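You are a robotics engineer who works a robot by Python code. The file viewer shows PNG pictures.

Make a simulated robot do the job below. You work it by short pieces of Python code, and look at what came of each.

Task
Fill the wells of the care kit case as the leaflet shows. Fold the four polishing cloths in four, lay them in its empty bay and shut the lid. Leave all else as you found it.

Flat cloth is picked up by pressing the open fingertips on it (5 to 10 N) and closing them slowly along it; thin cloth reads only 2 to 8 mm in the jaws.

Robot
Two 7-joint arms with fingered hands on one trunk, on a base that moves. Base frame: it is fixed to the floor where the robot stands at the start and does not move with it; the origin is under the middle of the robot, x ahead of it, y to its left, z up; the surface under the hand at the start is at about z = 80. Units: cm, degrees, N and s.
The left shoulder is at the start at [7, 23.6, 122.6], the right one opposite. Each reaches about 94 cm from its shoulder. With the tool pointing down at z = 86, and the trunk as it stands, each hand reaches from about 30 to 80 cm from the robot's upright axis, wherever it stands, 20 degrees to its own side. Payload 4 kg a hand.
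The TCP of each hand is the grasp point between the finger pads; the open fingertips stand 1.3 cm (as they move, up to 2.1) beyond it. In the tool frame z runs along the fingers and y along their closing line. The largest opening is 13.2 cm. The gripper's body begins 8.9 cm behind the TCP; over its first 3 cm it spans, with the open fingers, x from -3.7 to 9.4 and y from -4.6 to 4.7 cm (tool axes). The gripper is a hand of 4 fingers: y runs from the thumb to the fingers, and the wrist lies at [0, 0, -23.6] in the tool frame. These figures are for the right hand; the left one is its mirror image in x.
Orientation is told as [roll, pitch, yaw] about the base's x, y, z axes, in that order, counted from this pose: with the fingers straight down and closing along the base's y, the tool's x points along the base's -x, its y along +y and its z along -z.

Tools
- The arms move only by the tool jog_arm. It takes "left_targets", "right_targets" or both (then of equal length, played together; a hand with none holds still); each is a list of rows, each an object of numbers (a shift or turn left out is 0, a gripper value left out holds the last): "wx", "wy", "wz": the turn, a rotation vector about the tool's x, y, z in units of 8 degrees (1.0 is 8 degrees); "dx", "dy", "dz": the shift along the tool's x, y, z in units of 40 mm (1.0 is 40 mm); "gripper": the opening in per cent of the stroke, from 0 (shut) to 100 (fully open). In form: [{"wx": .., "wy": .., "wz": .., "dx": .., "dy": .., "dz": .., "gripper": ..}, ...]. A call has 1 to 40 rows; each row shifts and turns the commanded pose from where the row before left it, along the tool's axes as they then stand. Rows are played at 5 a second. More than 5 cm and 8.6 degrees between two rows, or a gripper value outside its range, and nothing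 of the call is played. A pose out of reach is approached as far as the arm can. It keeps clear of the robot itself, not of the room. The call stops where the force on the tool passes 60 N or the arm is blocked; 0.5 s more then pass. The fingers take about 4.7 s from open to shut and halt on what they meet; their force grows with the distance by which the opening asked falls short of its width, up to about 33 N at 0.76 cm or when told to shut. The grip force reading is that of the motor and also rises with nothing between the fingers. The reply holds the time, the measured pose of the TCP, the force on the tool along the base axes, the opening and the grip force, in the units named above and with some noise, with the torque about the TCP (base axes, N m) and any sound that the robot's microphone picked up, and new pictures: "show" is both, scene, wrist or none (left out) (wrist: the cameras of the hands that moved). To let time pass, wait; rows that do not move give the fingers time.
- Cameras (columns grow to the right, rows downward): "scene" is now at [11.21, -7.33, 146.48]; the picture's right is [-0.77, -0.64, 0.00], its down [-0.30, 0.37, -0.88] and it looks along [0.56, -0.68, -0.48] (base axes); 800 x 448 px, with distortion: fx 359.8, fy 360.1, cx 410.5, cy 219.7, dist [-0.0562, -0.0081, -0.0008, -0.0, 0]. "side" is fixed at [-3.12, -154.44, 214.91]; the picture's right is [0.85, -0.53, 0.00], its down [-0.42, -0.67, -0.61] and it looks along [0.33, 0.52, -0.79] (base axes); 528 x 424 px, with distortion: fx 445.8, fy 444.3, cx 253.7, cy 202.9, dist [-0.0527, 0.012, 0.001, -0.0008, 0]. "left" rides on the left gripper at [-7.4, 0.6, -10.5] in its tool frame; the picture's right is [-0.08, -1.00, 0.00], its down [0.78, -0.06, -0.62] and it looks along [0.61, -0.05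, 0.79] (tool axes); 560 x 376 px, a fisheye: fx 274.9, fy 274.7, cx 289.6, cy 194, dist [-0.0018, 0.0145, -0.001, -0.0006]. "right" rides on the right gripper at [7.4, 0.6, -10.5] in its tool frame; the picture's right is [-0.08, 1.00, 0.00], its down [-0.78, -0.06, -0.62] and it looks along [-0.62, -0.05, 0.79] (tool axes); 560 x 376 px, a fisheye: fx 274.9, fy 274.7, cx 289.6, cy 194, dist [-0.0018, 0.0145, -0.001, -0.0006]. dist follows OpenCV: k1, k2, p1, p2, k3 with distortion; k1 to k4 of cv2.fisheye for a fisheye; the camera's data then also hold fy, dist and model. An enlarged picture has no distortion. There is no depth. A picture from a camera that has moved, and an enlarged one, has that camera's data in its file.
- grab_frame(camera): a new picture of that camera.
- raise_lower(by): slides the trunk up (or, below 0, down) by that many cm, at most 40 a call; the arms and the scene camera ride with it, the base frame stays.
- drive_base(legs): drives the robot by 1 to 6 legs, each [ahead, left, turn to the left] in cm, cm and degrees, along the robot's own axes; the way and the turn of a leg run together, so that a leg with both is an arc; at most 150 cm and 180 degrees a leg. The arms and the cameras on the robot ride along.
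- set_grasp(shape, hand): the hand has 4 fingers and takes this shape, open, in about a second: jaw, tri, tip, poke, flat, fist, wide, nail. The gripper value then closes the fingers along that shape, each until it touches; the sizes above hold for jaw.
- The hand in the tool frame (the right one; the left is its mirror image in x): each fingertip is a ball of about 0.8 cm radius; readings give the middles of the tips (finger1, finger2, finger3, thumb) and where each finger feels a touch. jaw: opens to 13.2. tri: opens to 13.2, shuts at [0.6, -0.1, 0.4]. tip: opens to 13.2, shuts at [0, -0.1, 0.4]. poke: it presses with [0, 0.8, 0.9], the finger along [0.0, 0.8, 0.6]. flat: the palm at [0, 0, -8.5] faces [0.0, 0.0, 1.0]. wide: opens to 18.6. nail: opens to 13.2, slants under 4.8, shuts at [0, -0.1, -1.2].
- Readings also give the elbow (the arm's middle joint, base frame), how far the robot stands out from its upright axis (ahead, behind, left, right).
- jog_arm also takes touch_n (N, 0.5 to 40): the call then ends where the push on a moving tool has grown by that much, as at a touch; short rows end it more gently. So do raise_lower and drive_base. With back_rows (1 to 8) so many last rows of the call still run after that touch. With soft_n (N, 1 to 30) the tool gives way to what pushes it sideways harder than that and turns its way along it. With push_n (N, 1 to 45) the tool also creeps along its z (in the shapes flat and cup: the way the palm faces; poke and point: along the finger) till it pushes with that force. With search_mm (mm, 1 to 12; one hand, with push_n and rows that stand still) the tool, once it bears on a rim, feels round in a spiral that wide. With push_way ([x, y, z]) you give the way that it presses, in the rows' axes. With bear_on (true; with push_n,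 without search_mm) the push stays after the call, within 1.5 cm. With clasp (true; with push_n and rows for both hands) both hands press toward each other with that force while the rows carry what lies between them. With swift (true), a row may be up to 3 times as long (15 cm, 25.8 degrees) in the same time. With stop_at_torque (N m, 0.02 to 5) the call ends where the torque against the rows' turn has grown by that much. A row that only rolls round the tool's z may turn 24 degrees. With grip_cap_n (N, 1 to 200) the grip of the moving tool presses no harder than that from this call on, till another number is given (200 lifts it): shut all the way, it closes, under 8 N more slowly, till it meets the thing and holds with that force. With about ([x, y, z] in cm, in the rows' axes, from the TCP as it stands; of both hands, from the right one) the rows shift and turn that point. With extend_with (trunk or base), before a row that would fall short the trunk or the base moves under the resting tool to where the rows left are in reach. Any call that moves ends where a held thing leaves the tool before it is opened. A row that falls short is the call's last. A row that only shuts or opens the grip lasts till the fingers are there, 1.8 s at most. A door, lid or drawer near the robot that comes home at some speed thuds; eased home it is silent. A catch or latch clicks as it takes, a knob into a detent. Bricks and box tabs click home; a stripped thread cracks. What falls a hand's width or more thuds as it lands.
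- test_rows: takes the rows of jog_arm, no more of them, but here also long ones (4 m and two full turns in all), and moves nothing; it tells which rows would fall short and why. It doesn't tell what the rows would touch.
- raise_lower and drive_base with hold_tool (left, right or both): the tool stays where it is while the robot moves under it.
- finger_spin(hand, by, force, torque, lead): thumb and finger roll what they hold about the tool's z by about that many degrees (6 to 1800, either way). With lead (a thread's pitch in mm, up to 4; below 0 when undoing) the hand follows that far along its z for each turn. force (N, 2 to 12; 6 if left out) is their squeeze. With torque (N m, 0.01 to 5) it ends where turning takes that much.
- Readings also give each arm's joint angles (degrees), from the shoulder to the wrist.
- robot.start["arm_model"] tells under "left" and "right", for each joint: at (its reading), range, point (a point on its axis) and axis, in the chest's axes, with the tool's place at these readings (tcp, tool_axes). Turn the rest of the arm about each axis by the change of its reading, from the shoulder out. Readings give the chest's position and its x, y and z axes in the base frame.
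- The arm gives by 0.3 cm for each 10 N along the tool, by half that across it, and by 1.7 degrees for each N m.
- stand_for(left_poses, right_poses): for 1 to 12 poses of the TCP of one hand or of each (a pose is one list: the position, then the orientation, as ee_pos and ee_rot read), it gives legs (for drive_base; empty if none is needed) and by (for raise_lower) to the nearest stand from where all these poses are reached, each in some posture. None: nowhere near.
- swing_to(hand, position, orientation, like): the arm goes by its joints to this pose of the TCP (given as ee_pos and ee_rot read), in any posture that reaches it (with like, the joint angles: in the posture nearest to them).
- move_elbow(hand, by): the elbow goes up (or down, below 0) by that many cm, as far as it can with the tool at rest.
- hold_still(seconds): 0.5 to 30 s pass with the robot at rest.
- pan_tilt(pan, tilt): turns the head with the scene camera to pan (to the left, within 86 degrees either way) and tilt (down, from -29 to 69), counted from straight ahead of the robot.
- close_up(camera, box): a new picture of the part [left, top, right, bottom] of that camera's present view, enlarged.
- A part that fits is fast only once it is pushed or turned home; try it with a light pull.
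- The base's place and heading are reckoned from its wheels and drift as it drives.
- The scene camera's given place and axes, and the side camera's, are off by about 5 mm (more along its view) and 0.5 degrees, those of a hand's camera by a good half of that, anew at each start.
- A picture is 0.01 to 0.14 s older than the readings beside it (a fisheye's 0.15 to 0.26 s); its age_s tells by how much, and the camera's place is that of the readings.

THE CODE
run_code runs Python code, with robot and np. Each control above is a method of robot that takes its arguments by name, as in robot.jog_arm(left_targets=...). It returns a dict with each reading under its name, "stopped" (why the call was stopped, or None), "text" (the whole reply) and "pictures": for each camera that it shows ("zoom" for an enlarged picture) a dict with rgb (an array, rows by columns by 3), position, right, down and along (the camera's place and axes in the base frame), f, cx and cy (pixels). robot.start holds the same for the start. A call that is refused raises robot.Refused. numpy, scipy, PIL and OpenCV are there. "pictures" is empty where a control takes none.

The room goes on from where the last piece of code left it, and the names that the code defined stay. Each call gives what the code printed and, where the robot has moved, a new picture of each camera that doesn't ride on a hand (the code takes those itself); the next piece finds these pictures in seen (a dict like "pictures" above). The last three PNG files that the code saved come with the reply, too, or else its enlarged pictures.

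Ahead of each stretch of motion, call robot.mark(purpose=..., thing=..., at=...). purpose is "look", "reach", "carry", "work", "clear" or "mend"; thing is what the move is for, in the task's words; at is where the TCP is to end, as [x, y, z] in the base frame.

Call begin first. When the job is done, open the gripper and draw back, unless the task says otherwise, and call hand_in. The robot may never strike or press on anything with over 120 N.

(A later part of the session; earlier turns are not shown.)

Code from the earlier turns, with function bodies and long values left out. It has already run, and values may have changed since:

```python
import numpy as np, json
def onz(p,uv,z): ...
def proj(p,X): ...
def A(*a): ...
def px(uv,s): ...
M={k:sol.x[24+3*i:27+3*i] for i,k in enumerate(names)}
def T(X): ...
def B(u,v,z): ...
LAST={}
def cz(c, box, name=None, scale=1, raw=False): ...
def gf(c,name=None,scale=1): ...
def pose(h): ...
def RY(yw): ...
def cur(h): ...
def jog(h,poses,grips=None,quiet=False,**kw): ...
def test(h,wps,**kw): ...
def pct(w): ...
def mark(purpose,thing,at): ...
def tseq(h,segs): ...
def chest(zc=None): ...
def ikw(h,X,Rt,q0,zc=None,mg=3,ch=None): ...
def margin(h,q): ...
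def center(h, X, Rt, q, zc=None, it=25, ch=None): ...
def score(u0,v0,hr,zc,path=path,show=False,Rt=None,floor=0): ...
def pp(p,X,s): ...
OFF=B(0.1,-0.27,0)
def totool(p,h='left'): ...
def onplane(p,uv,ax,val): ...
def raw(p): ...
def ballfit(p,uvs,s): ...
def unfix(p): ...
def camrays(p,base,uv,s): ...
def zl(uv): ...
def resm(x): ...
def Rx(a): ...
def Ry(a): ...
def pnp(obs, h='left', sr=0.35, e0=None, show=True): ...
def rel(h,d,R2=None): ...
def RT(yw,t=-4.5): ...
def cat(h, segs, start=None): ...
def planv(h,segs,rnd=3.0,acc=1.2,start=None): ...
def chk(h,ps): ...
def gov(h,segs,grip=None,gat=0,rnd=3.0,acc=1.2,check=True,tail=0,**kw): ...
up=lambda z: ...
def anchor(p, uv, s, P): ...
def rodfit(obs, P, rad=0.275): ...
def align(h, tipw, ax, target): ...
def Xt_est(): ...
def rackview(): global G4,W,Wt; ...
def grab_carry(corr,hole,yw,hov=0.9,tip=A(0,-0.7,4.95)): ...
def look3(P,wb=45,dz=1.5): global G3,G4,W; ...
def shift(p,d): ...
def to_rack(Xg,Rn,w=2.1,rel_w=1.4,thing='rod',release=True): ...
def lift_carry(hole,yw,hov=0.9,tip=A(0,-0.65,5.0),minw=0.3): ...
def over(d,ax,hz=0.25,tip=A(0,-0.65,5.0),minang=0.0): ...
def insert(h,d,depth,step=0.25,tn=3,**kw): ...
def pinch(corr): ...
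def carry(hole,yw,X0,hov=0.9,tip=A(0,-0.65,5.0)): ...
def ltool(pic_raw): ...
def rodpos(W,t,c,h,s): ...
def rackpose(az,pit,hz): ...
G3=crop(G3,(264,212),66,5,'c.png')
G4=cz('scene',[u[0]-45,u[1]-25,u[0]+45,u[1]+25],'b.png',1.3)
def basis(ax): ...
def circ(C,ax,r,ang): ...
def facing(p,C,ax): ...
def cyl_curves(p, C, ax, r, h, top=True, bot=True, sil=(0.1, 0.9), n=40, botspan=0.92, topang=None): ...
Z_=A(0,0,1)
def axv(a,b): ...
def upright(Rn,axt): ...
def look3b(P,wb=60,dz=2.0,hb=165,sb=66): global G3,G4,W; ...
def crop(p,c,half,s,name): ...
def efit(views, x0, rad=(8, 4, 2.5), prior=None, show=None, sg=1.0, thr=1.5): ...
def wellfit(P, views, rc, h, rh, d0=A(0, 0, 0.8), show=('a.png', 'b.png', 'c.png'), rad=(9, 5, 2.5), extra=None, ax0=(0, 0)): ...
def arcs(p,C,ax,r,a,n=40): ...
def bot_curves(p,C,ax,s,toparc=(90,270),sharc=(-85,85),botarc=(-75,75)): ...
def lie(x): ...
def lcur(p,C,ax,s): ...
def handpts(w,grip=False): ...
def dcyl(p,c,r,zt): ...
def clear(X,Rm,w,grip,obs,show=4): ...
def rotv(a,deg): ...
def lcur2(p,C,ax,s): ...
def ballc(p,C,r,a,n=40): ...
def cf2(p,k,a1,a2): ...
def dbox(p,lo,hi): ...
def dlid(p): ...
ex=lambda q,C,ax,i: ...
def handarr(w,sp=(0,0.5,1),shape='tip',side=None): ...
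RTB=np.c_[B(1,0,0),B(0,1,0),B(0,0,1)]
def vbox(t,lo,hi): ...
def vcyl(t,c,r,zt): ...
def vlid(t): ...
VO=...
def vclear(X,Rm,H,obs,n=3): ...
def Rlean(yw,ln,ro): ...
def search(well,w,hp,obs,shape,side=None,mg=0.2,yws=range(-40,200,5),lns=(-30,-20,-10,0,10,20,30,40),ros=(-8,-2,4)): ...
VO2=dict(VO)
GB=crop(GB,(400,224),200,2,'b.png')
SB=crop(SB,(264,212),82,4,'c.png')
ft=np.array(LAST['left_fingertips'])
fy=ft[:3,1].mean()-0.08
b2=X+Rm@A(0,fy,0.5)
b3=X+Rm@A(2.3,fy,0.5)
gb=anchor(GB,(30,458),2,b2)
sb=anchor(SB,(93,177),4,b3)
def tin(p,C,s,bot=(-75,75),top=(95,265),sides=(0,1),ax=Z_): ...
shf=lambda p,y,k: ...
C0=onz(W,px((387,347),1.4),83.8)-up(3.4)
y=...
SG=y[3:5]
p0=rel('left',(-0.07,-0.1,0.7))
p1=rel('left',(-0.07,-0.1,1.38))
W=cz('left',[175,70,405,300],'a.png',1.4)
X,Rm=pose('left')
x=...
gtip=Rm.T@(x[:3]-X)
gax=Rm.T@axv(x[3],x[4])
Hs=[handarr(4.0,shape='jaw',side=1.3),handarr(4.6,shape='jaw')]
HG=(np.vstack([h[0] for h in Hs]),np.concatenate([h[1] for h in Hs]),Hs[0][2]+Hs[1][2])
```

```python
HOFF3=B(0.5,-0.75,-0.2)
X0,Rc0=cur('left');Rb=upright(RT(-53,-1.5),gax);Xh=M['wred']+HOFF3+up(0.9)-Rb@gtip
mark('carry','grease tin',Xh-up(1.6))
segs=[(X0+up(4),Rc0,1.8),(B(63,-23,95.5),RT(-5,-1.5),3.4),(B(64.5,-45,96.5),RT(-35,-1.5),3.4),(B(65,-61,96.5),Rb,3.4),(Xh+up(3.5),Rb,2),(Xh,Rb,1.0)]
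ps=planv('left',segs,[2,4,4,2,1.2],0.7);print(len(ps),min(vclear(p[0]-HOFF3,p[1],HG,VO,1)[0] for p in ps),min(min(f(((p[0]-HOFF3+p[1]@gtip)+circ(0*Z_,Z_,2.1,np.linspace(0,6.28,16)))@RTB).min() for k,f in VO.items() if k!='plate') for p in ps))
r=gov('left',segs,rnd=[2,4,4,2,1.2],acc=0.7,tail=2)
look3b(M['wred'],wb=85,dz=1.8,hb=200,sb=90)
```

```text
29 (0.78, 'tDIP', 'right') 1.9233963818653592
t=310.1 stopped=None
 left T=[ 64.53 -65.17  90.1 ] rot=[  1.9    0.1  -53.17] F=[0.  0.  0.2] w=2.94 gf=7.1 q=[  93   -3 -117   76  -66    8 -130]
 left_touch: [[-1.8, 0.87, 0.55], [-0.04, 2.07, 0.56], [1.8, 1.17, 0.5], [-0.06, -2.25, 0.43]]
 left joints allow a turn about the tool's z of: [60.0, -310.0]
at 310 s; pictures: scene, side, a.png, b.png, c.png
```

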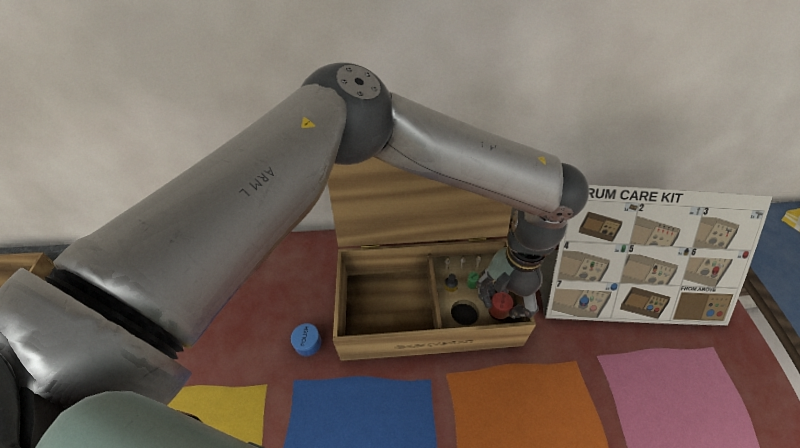

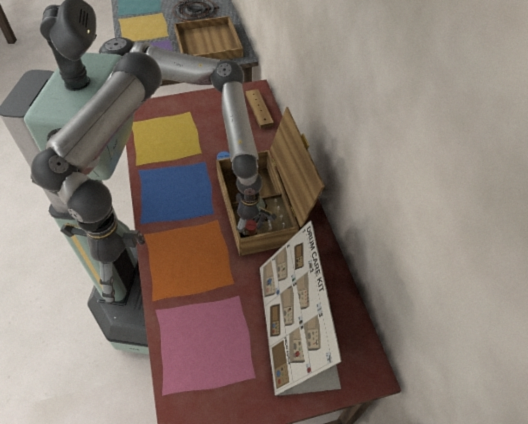

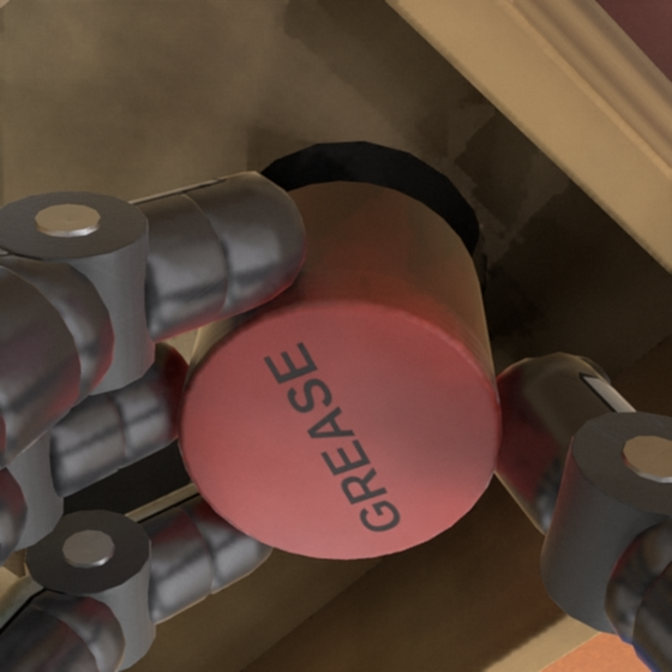

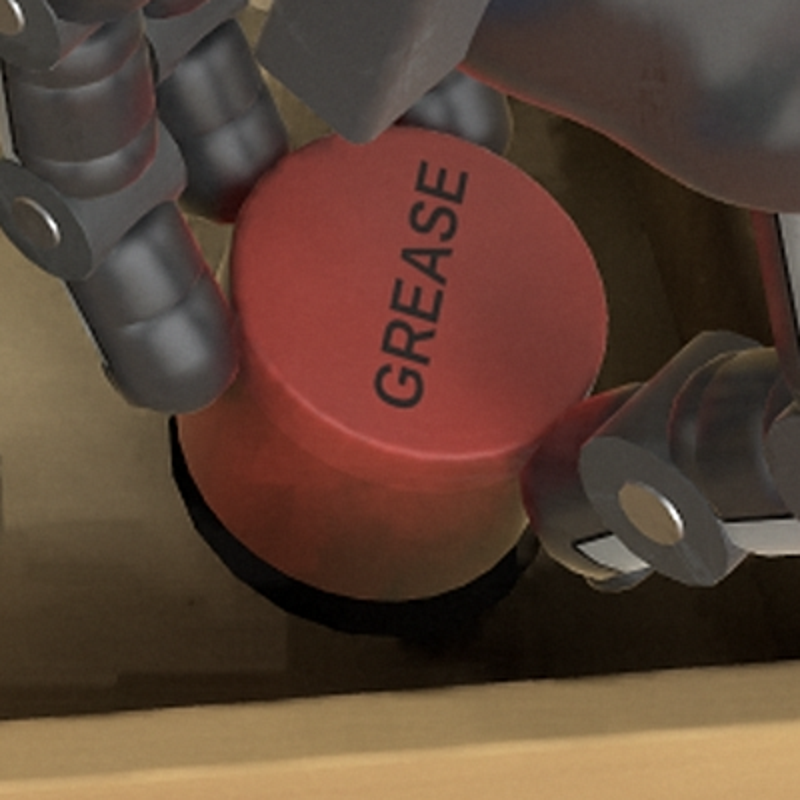

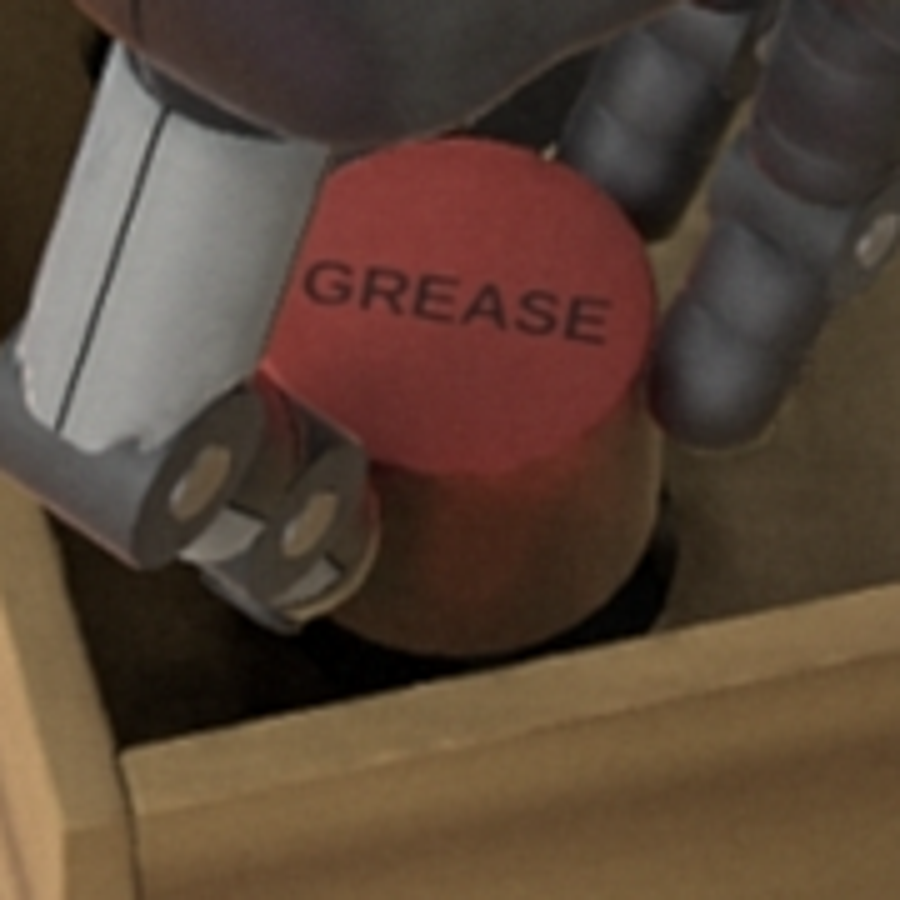

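```python
d,ax=wellfit(M['wred'],[(W,1.2,(350,262),(-65,30),dict(bot=(-55,15),top=(150,260),sil=(0.3,0.8),sides=[0]),1),(G4,2,(360,455),(-85,15),dict(bot=(-80,45),top=(85,150)),1),(G3,5,(478,560),(60,88),dict(bot=(-30,70),top=(100,170)),0.5)],SG[0],SG[1],2.19,d0=B(-0.1,0,0.8),rad=(12,6,2.5))
```

```text
n [(40, 40)] med 0.28
n [(38, 40)] med 0.29
n [(40, 40)] med 0.21
n [(140, 140), (114, 120), (120, 120)] med 0.21
tip-hole [-0.05  0.16  0.87] lean [-1.45  0.02] r [2.11 2.19] cam shifts [ 0.   -0.02 -0.15 -0.02  0.    0.14  0.    0.01  0.  ]
at 310 s; pictures: a.png, b.png, c.png
```

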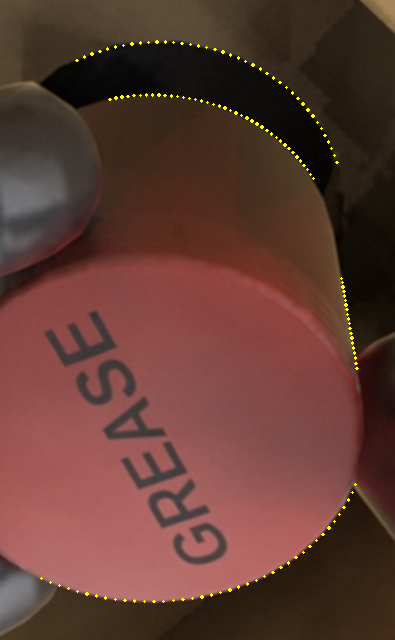

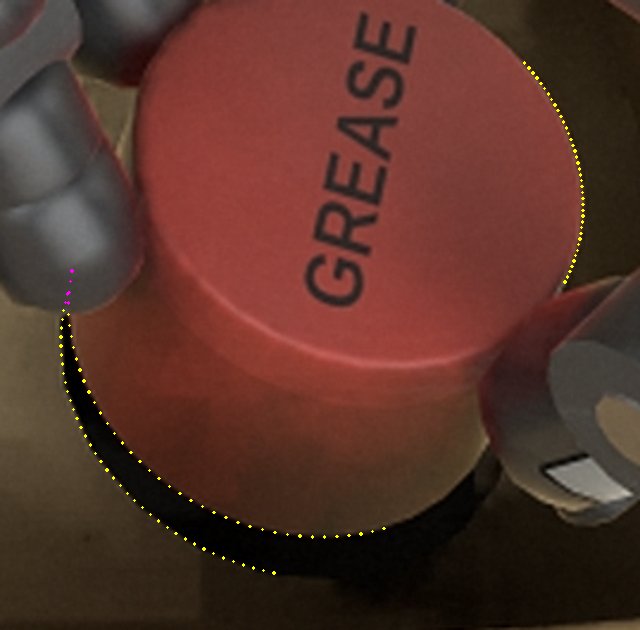

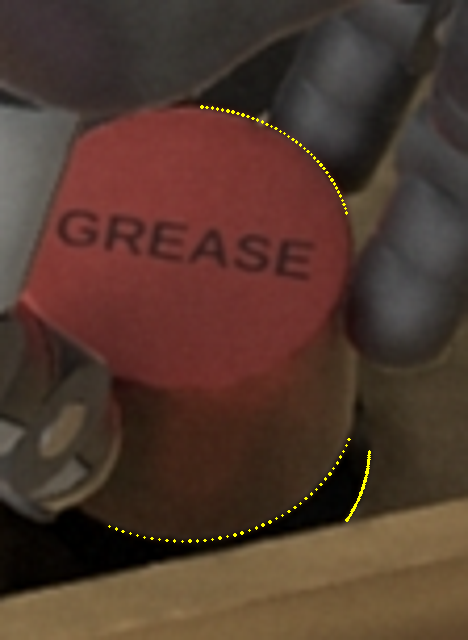

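```python
def put(d,ax,tip,depth,step=0.2,tn=2.5):
    X,Rm=pose('left');tipw=X+Rm@tip;Xn,Rn=align('left',tipw,ax,tipw-A(d[0],d[1],0))
    tot=d[2]+depth;n=int(np.ceil(tot/step));ps=[(Xn-up(min(0.15,d[2]/3)),Rn)]+[(Xn-up(tot*i/n),Rn) for i in range(1,n+1)]
    r=jog('left',ps,touch_n=tn);X2,R2=pose('left');print('depth',round(tipw[2]-(X2+R2@tip)[2]-d[2],2));return r
r=put(d,ax,gtip,0.8)
look3b(M['wred'],wb=85,dz=1.5,hb=200,sb=90)
```

```text
t=312.4 stopped=None
 left T=[ 64.72 -65.31  88.47] rot=[  0.8    1.1  -53.07] F=[-0.16 -0.16  0.1 ] w=2.85 gf=7.3 q=[  91   -4 -118   73  -64    9 -132]
 left_touch: [[-1.78, 0.82, 0.56], [0.06, 2.0, 0.5], [1.76, 1.09, 0.54], [0.01, -2.23, 0.42]]
 left joints allow a turn about the tool's z of: [60.0, -310.0]
depth 0.75
at 312 s; pictures: scene, side, a.png, b.png, c.png
```

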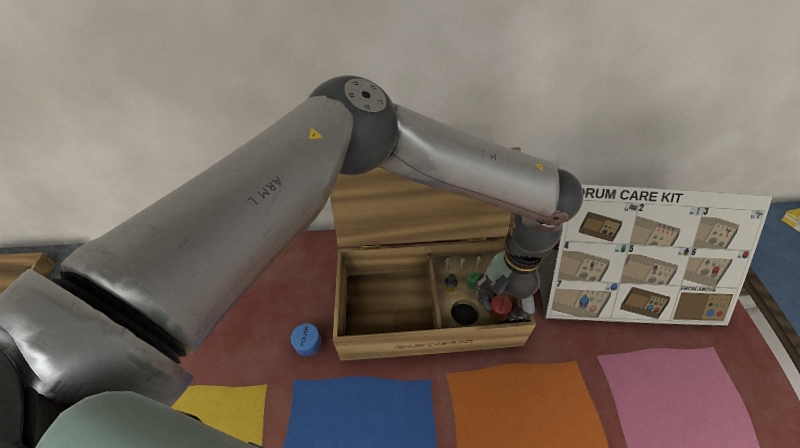

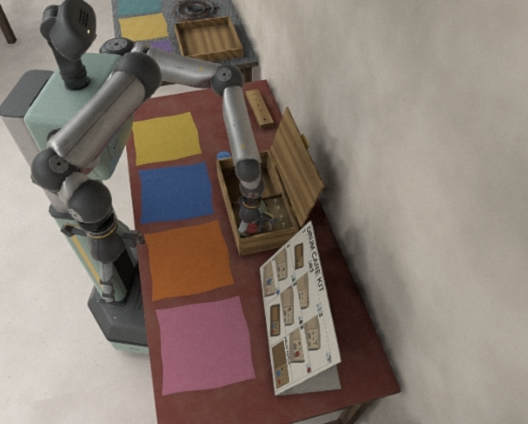

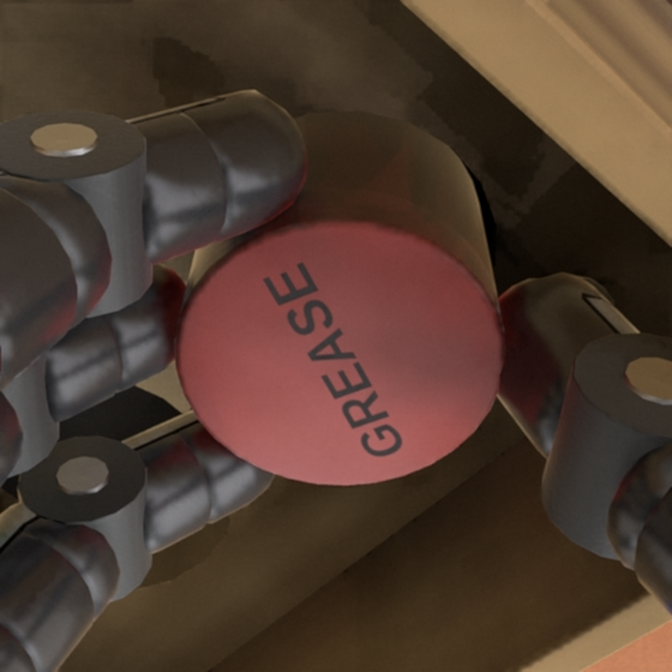

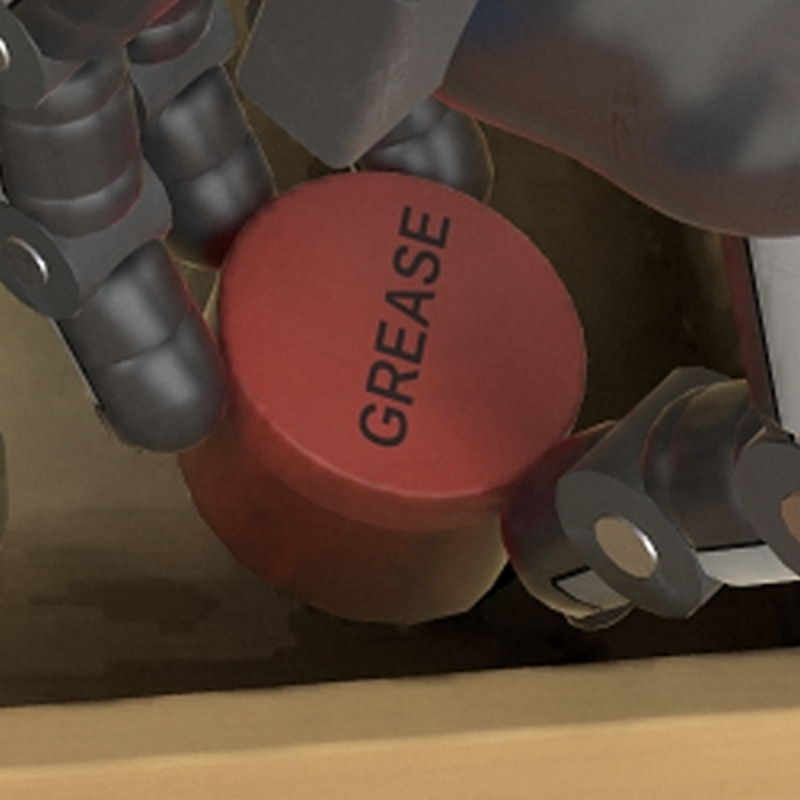

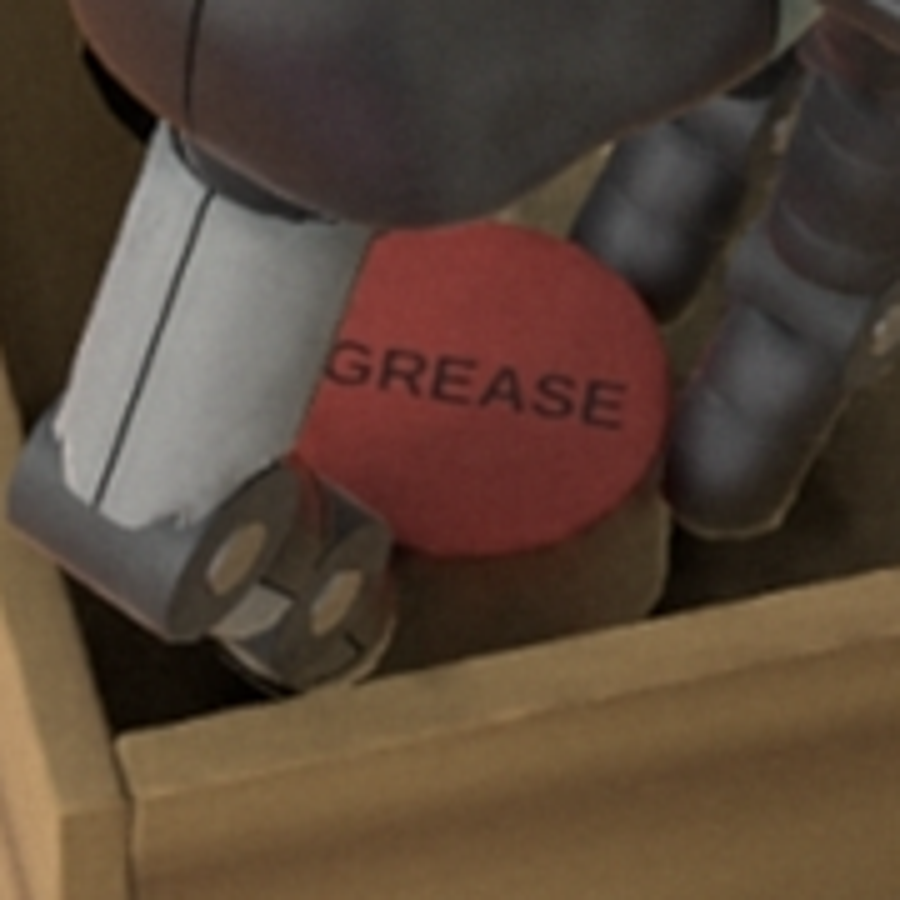

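```python
X0,R0_=cur('left')
Rn=RT(50,-1.3);POFF=B(0.45,-0.68,-0.38);Xg=M['polish']+POFF-up(0.55)-Rn@A(0,-0.15,0.4)
segs=[(X0+up(4),R0_,1.5),(B(65,-59,95),RT(-45,-1.3),4.4),(B(64,-30,95.5),RT(35,-1.3),4.6),(Xg+up(8),Rn,4.4),(Xg+up(3),Rn,3),(Xg+up(1.2),Rn,1.5)]
ps=planv('left',segs,[1.5,3,3,2,1],1.2);Ho=handarr(7.6,shape='jaw');print(len(ps),chk('left',ps),min(vclear(p[0]-HOFF3,p[1],Ho,VO,1)[0] for p in ps[6:]),vclear(Xg-POFF,Rn,Ho,VO,1),T(ps[6][0]))
mark('clear','grease tin',X0+up(4))
r=jog('left',[(X0,R0_)]*2,[pct(4.55),None])
look3b(M['wred'],wb=85,dz=1.5,hb=200,sb=90)
```

```text
21 True (1.47, 'tPIP', 'left') [(1.4, 'tPIP', 'left')] [ 64.85 -54.69  95.07]
t=314.1 stopped=None
 left T=[ 64.67 -65.26  88.4 ] rot=[  0.8    1.1  -53.17] F=[ 0.13 -0.07  0.2 ] w=4.61 gf=0.1 q=[  91   -4 -118   73  -64    9 -132]
 left joints allow a turn about the tool's z of: [60.0, -310.0]
at 314 s; pictures: scene, side, a.png, b.png, c.png
```

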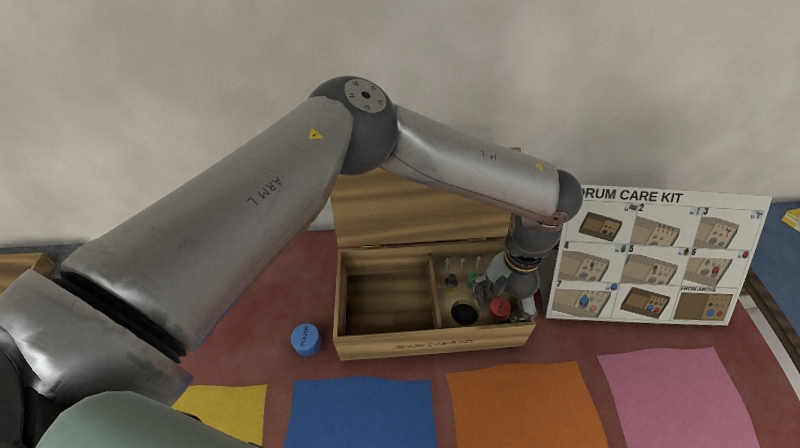

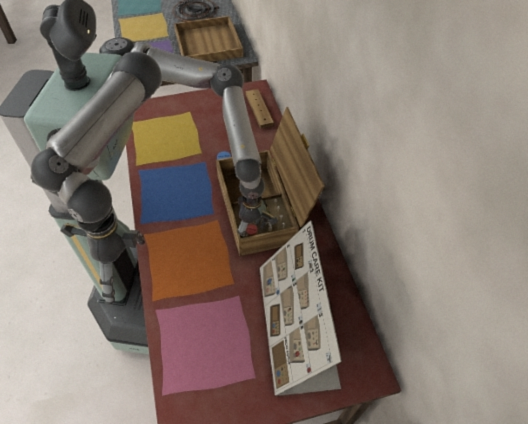

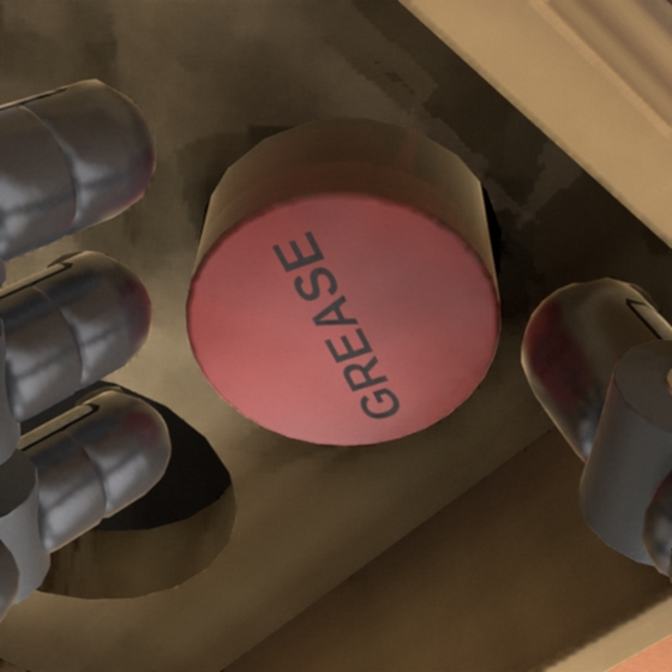

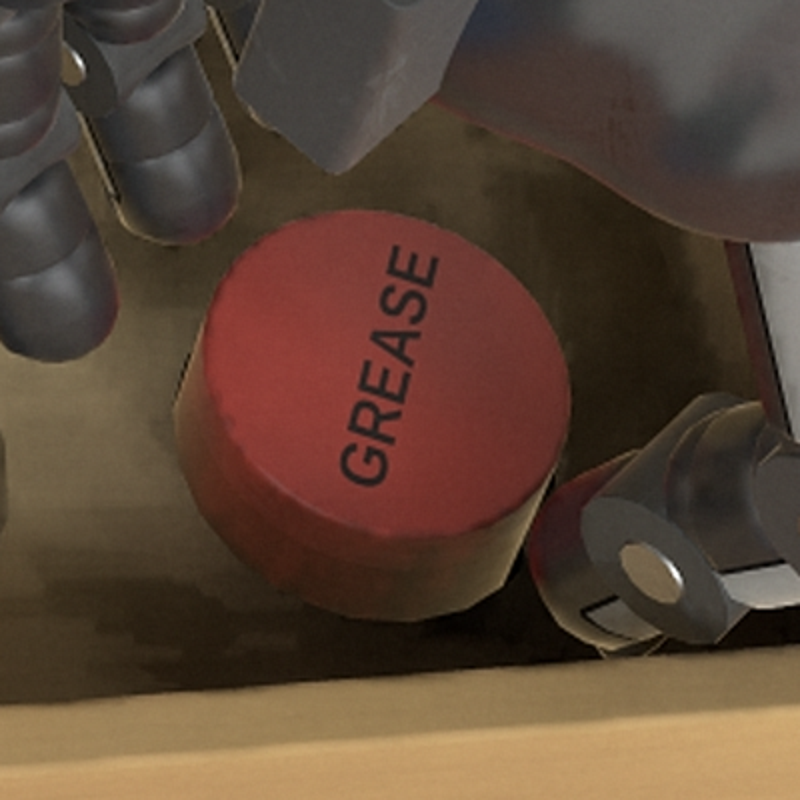

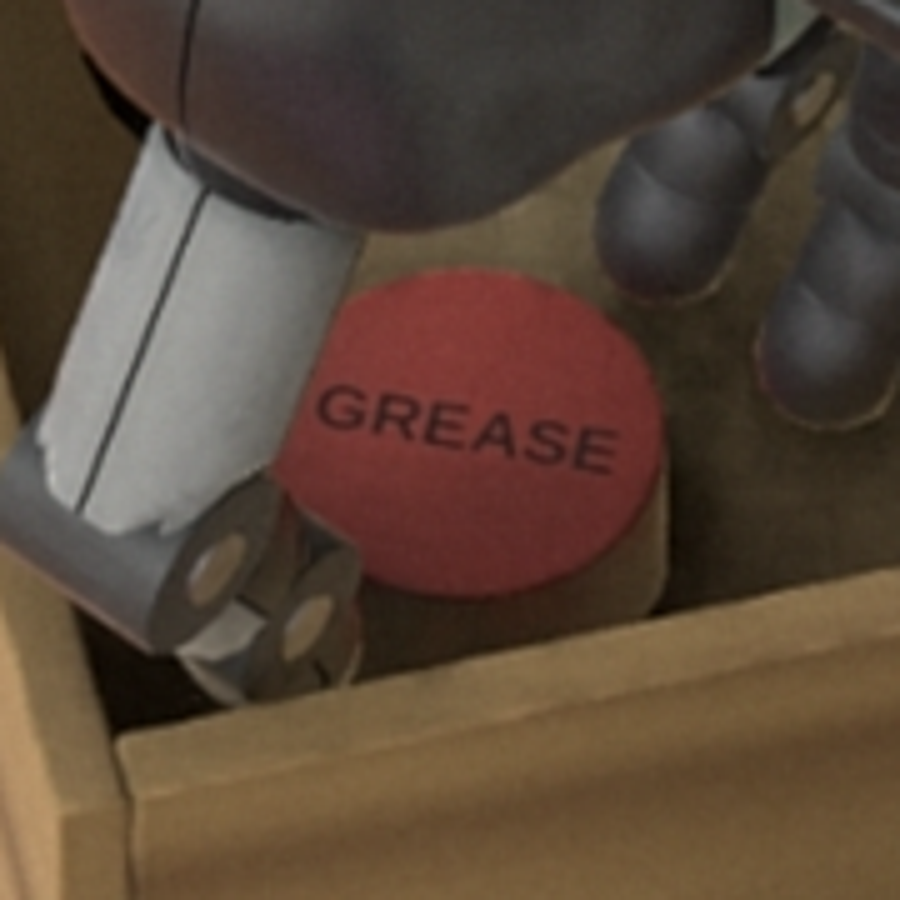

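```python
mark('reach','polish tin',Xg)
r=gov('left',segs,rnd=[1.5,3,3,2,1],grip=pct(7.5),gat=6,tail=2,check=False)
W=cz('left',[175,70,405,300],'a.png',1.4);Wt=totool(W);X,Rm=pose('left');print(LAST['left_fingertips'])
Pb=M['polish']-up(0.5)
u=proj(gf('scene'),Pb+OFF);GB=cz('scene',[u[0]-54,u[1]-30,u[0]+54,u[1]+30],None);GB=crop(GB,(400,224),200,2,'b.png')
Z=cz('scene',[425,235,535,335],'c.png',1.2)
```

```text
t=319.4 stopped=None
 left T=[ 63.32 -25.01  84.37] rot=[ 1.2   0.1  49.83] F=[-0.03 -0.22  0.9 ] w=7.49 gf=0.1 q=[  87   64 -124  120  -59  -17  -56]
 left joints allow a turn about the tool's z of: [120.0, -230.0]
[[-2.31, 4.61, 0.58], [0.07, 4.42, 0.54], [2.25, 4.52, 0.5], [0.01, -4.76, 0.48]]
at 319 s; pictures: scene, side, a.png, b.png, c.png
```

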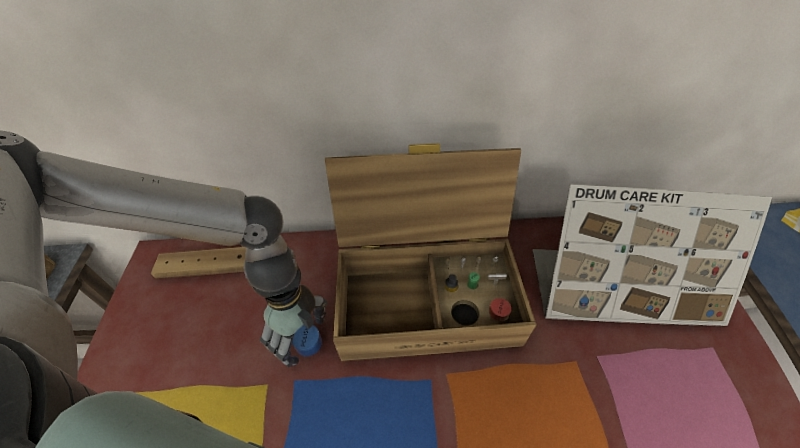

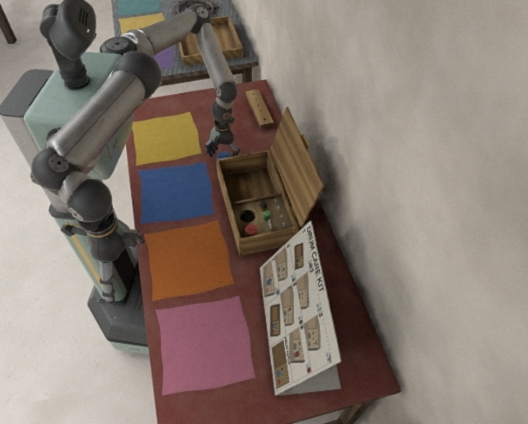

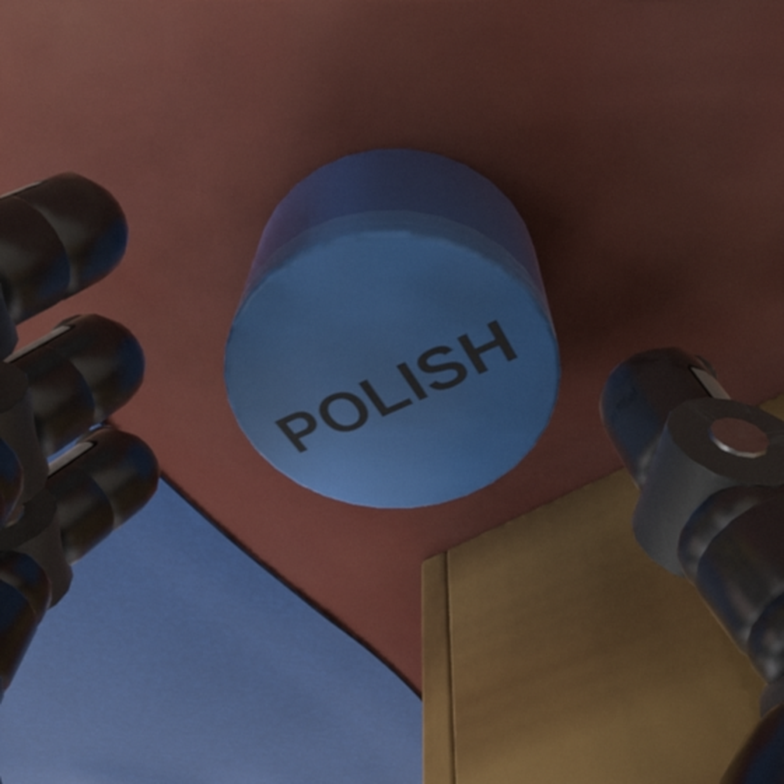

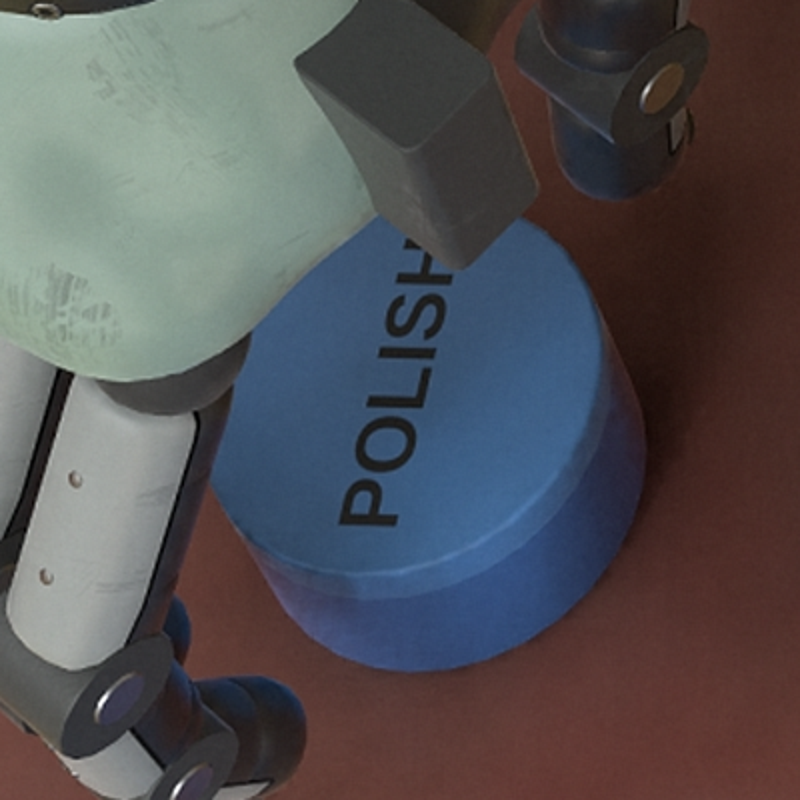

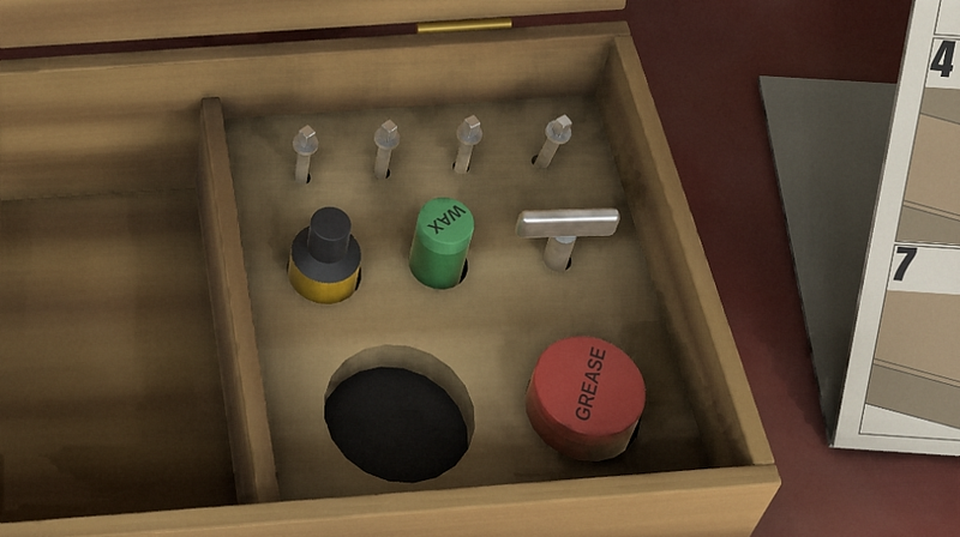

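```python
ft=np.array(LAST['left_fingertips']);fy=ft[:3,1].mean()-0.08
b3=X+Rm@A(2.3,fy,0.5);bt=X+Rm@A(0,ft[3,1]-0.08,0.40)
gb=anchor(GB,(618,135),2,bt)
C0=onz(W,px((392,372),1.4),83.47)-up(3.19)
y=efit([(W,lambda y:tin(W,y[:3],y[3:5]),1),(gb,lambda y:tin(gb,y[:3]+shf(gb,y,5),y[3:5],top=(90,125))+[ballc(gb,b3+shf(gb,y,5),0.77,(-80,40)),ballc(gb,bt+shf(gb,y,5),0.9,(30,170))],1)],[*C0,2.75,3.19,0,0],rad=(20,12,6,3),show=['a.png','b.png'],prior=lambda y:y[5:]/0.5)
SP=y[3:5];print(T(y[:3]),y[3:],Rm.T@(y[:3]+up(SP[1])-X))
```

```text
n [(140, 140), (198, 220)] med 0.28
[ 63.5  -25.34  80.36] [2.8  3.32 0.03 0.01] [ 0.13 -0.37  0.69]
at 319 s; pictures: a.png, b.png
```

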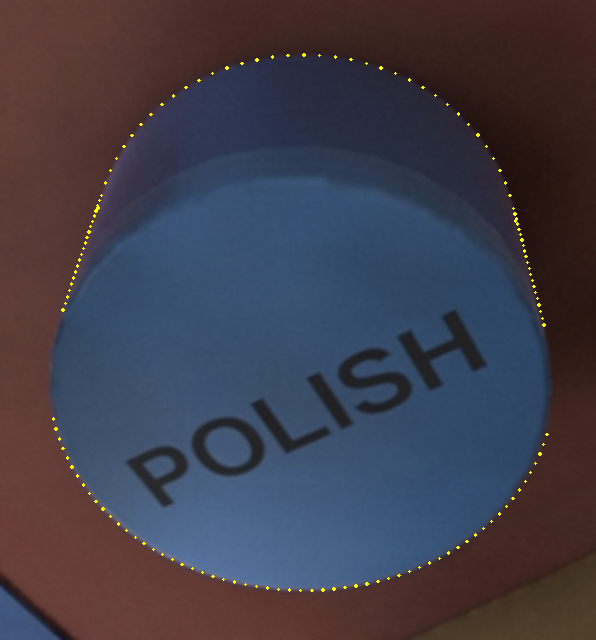

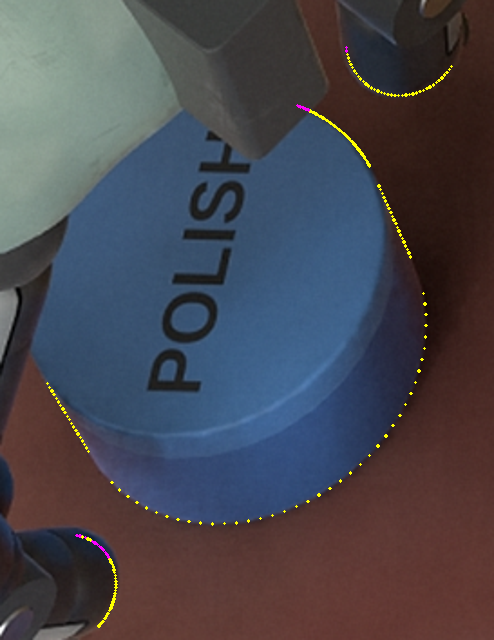

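```python
p0=rel('left',(0.1,-0.18,0.45));p1=rel('left',(0.1,-0.18,0.88))
r=jog('left',[p0,p1,p1,p1,p1,p1],[None,None,None,0,0,0],grip_cap_n=9)
W=cz('left',[175,70,405,300],'a.png',1.4);X,Rm=pose('left')
x=efit([(W,lambda x:tin(W,x[:3],SP,bot=(-75,15),top=(130,240),sides=(0,),ax=axv(x[3],x[4])),1)],[*y[:3],0,0],rad=(12,6,2.5),prior=lambda z:A((z[2]-y[2])/0.05),show=['b.png'])
ptip=Rm.T@(x[:3]-X);pax=Rm.T@axv(x[3],x[4]);print(T(x[:3]),np.degrees(T(A(x[3],x[4],0))),ptip,np.degrees(pax),LAST['left_fingertips'])
Hs=[handarr(5.35,shape='jaw',side=2.3),handarr(6.0,shape='jaw')];HP=(np.vstack([h[0] for h in Hs]),np.concatenate([h[1] for h in Hs]),Hs[0][2]+Hs[1][2])
for yw in(-10,-5,0,5,10,15):
    R_=upright(RT(yw,-1.5),pax)
    print(yw,[(dp,vclear(M['wblue']-up(dp)-R_@(ptip+A(0,0.08,0)),R_,HP,VO2,2)) for dp in(0.8,1.2)])
```

```text
t=322.7 stopped=None
 left T=[ 63.4  -25.16  83.55] rot=[ 1.2   0.1  49.83] F=[-0.06  0.51  1.1 ] w=4.51 gf=9.0 q=[  86   63 -124  119  -58  -18  -57]
 left_touch: [[-1.75, 1.92, 0.46], [0.05, 2.63, 0.52], [1.83, 1.95, 0.56], [0.1, -2.92, 0.43]]
 left joints allow a turn about the tool's z of: [120.0, -230.0]
n [(120, 120)] med 0.2
[ 63.5  -25.31  80.39] [0.02 1.8  0.  ] [ 0.04 -0.24  3.15] [ -1.29   2.35 -57.23] [[-2.34, 2.29, 0.52], [-0.1, 3.31, 0.5], [2.36, 2.44, 0.58], [-0.03, -3.62, 0.3]]
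-10 [(0.8, [(0.28, 'ttip', 'grease'), (0.41, 'sidetip', 'div')]), (1.2, [(0.13, 'sidel1', 'div'), (0.13, 'tl1', 'grease')])]
-5 [(0.8, [(0.23, 'ttip', 'grease'), (0.51, 'sidel1', 'div')]), (1.2, [(0.08, 'tl1', 'grease'), (0.26, 'sidel1', 'div')])]
0 [(0.8, [(0.25, 'ttip', 'grease'), (0.65, 'sidel1', 'div')]), (1.2, [(0.09, 'tl1', 'grease'), (0.32, 'tnail', 'plate')])]
5 [(0.8, [(0.32, 'ttip', 'grease'), (0.59, 'sidetip', 'div')]), (1.2, [(0.17, 'tl1', 'grease'), (0.32, 'sidel1', 'div')])]
10 [(0.8, [(0.45, 'sidetip', 'div'), (0.46, 'ttip', 'grease')]), (1.2, [(0.21, 'sidel1', 'div'), (0.31, 'tl1', 'grease')])]
15 [(0.8, [(0.33, 'sidetip', 'div'), (0.48, 'sideDIP', 'front')]), (1.2, [(0.13, 'sidel1', 'div'), (0.32, 'tnail', 'plate')])]
at 323 s; pictures: scene, side, a.png, b.png
```

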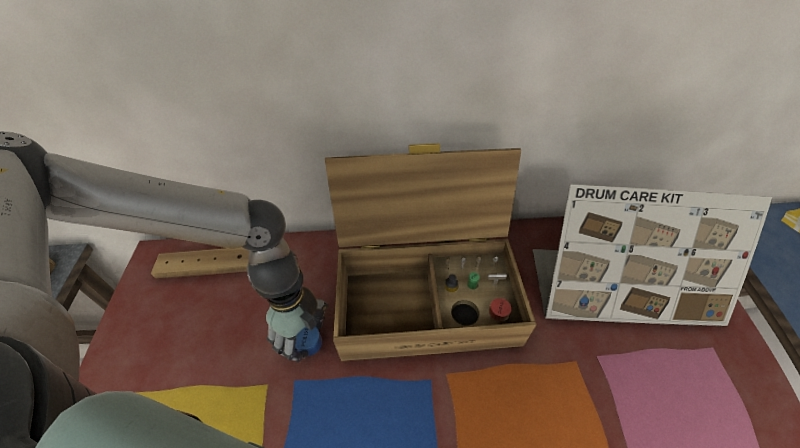

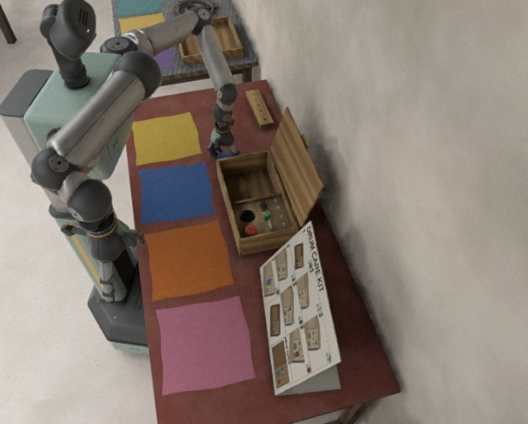

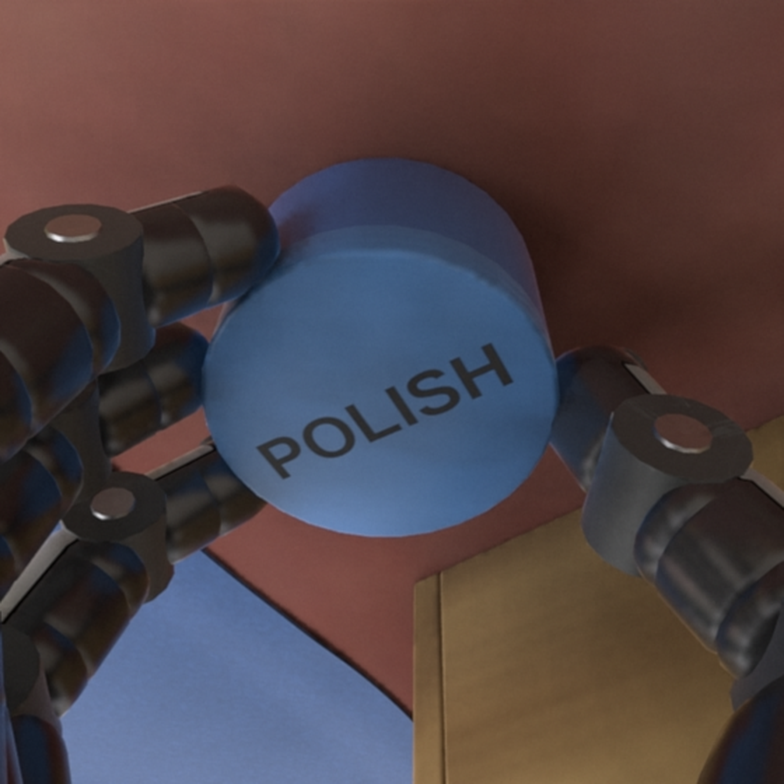

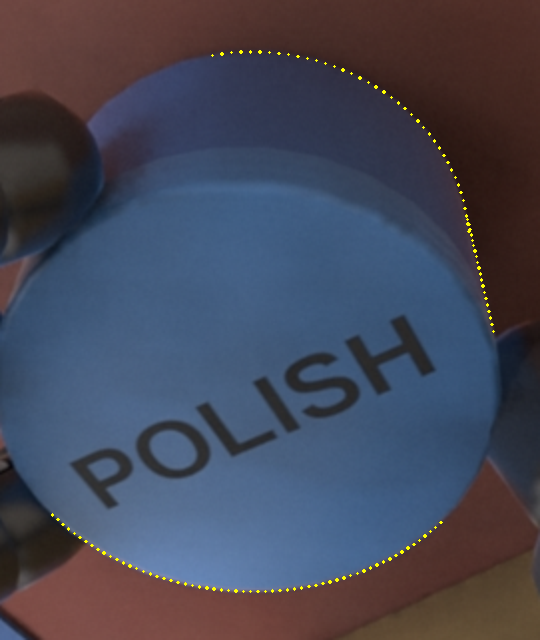

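```python
X0,Rc0=cur('left');Rb=RT(9,-1.6);Xh=M['wblue']+HOFF3+up(0.8)-Rb@ptip
mark('carry','polish tin',Xh-up(1.9))
segs=[(X0+B(0,0.5,11.5),RT(45,-1.3),2.8),(B(64.5,-38,96.3),RT(25,-1.5),3.2),(B(65.2,-55,96),Rb,3.2),(Xh+up(3.5),Rb,2),(Xh,Rb,1.0)]
ps=planv('left',segs,[2.5,3,2,1.2],0.7);print(len(ps),min(vclear(p[0]-HOFF3,p[1],HP,VO2,1)[0] for p in ps),min(min(f(((p[0]-HOFF3+p[1]@ptip)+circ(0*Z_,Z_,2.8,np.linspace(0,6.28,16)))@RTB).min() for k,f in VO2.items() if k!='plate') for p in ps))
r=gov('left',segs,rnd=[2.5,3,2,1.2],acc=0.7,tail=2)
look3b(M['wblue'],wb=95,dz=1.8,hb=220,sb=100)
```

```text
22 (1.13, 'tnail', 'grease') 2.2595673637609934
t=324.3 stopped=stopped in row 7 (left hand): the held thing left the tool; the commanded pose is now the measured one
 left T=[ 63.55 -26.29  94.84] rot=[ 1.   -0.2  42.93] F=[0.  0.  0.2] w=2.88 gf=0.1 q=[ 102   67 -118  130  -74   -8  -53]
 left joints allow a turn about the tool's z of: [120.0, -220.0]
 stopped in row 7 (left hand): the held thing left the tool; the commanded pose is now the measured one
Traceback (most recent call last):
  File "code167", line 7, in <module>
    look3b(M['wblue'],wb=95,dz=1.8,hb=220,sb=100)
    ~~~~~~^^^^^^^^^^^^^^^^^^^^^^^^^^^^^^^^^^^^^^^
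  File "code118", line 8, in look3b
    Gl=gf('left');u=proj(Gl,P+HOFF+up(dz));W=cz('left',[u[0]-wb,u[1]-wb,u[0]+wb,u[1]+wb],'a.png',1.2)
                                             ~~^^^^^^^^^^^^^^^^^^^^^^^^^^^^^^^^^^^^^^^^^^^^^^^^^^^^^^
  File "code15", line 9, in cz
    p=robot.close_up(camera=c,box=[float(b) for b in box])['pictures']['zoom']
      ~~~~~~~~~~~~~~^^^^^^^^^^^^^^^^^^^^^^^^^^^^^^^^^^^^^^
Refused: 386.6216976306589 is not a number from 0 to 376
at 325 s; pictures: scene, side
```

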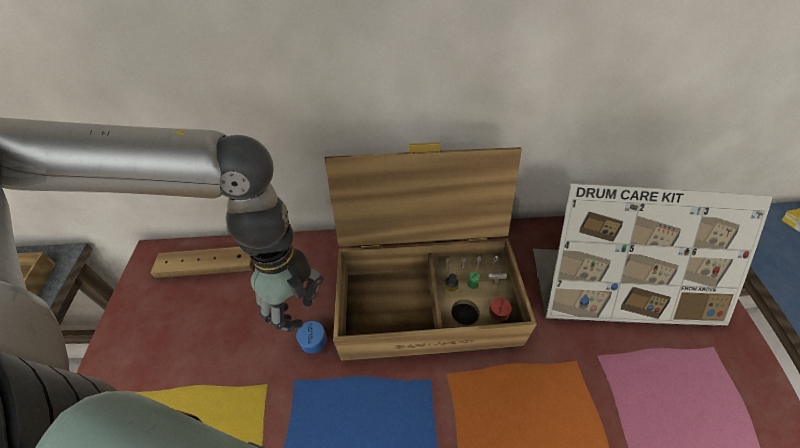

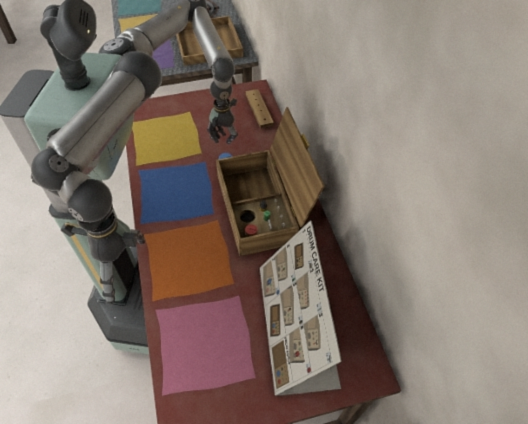

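```python
print([l for l in r['text'].split('\n') if 'heard' in l or 'left_' in l][:12])
W=cz('left',[195,20,385,210],'a.png',1.2);X,Rm=pose('left')
Pb=onz(gf('scene'),A(311,333),83.98);u=proj(gf('scene'),Pb-up(1));GB=cz('scene',[u[0]-54,u[1]-30,u[0]+54,u[1]+30],None);GB=crop(GB,(400,224),200,2,'b.png');print(T(Pb-OFF))
```

```text
['left_ee_pos: [52.6, -44.3, 94.84]', 'left_ee_rot: [1.0, -0.2, 25.3]', 'left_force: [0.0, 0.0, 0.2]', 'left_torque: [0.01, -0.02, -0.02]', 'left_width: 2.88', 'left_finger_force: 0.1', 'left_shape: jaw', 'left_fingertips: [[-2.31, 1.62, 0.49], [0.02, 2.56, 0.46], [2.3, 1.6, 0.54], [-0.01, -2.62, 0.34]]', 'left_joint angles: [101.6, 66.7, -118.5, 130.5, -74.3, -7.5, -53.3]', 'left_elbow: [56.9, -18.19, 134.59]']
[ 63.6  -25.73  83.98]
at 325 s; pictures: a.png, b.png
```

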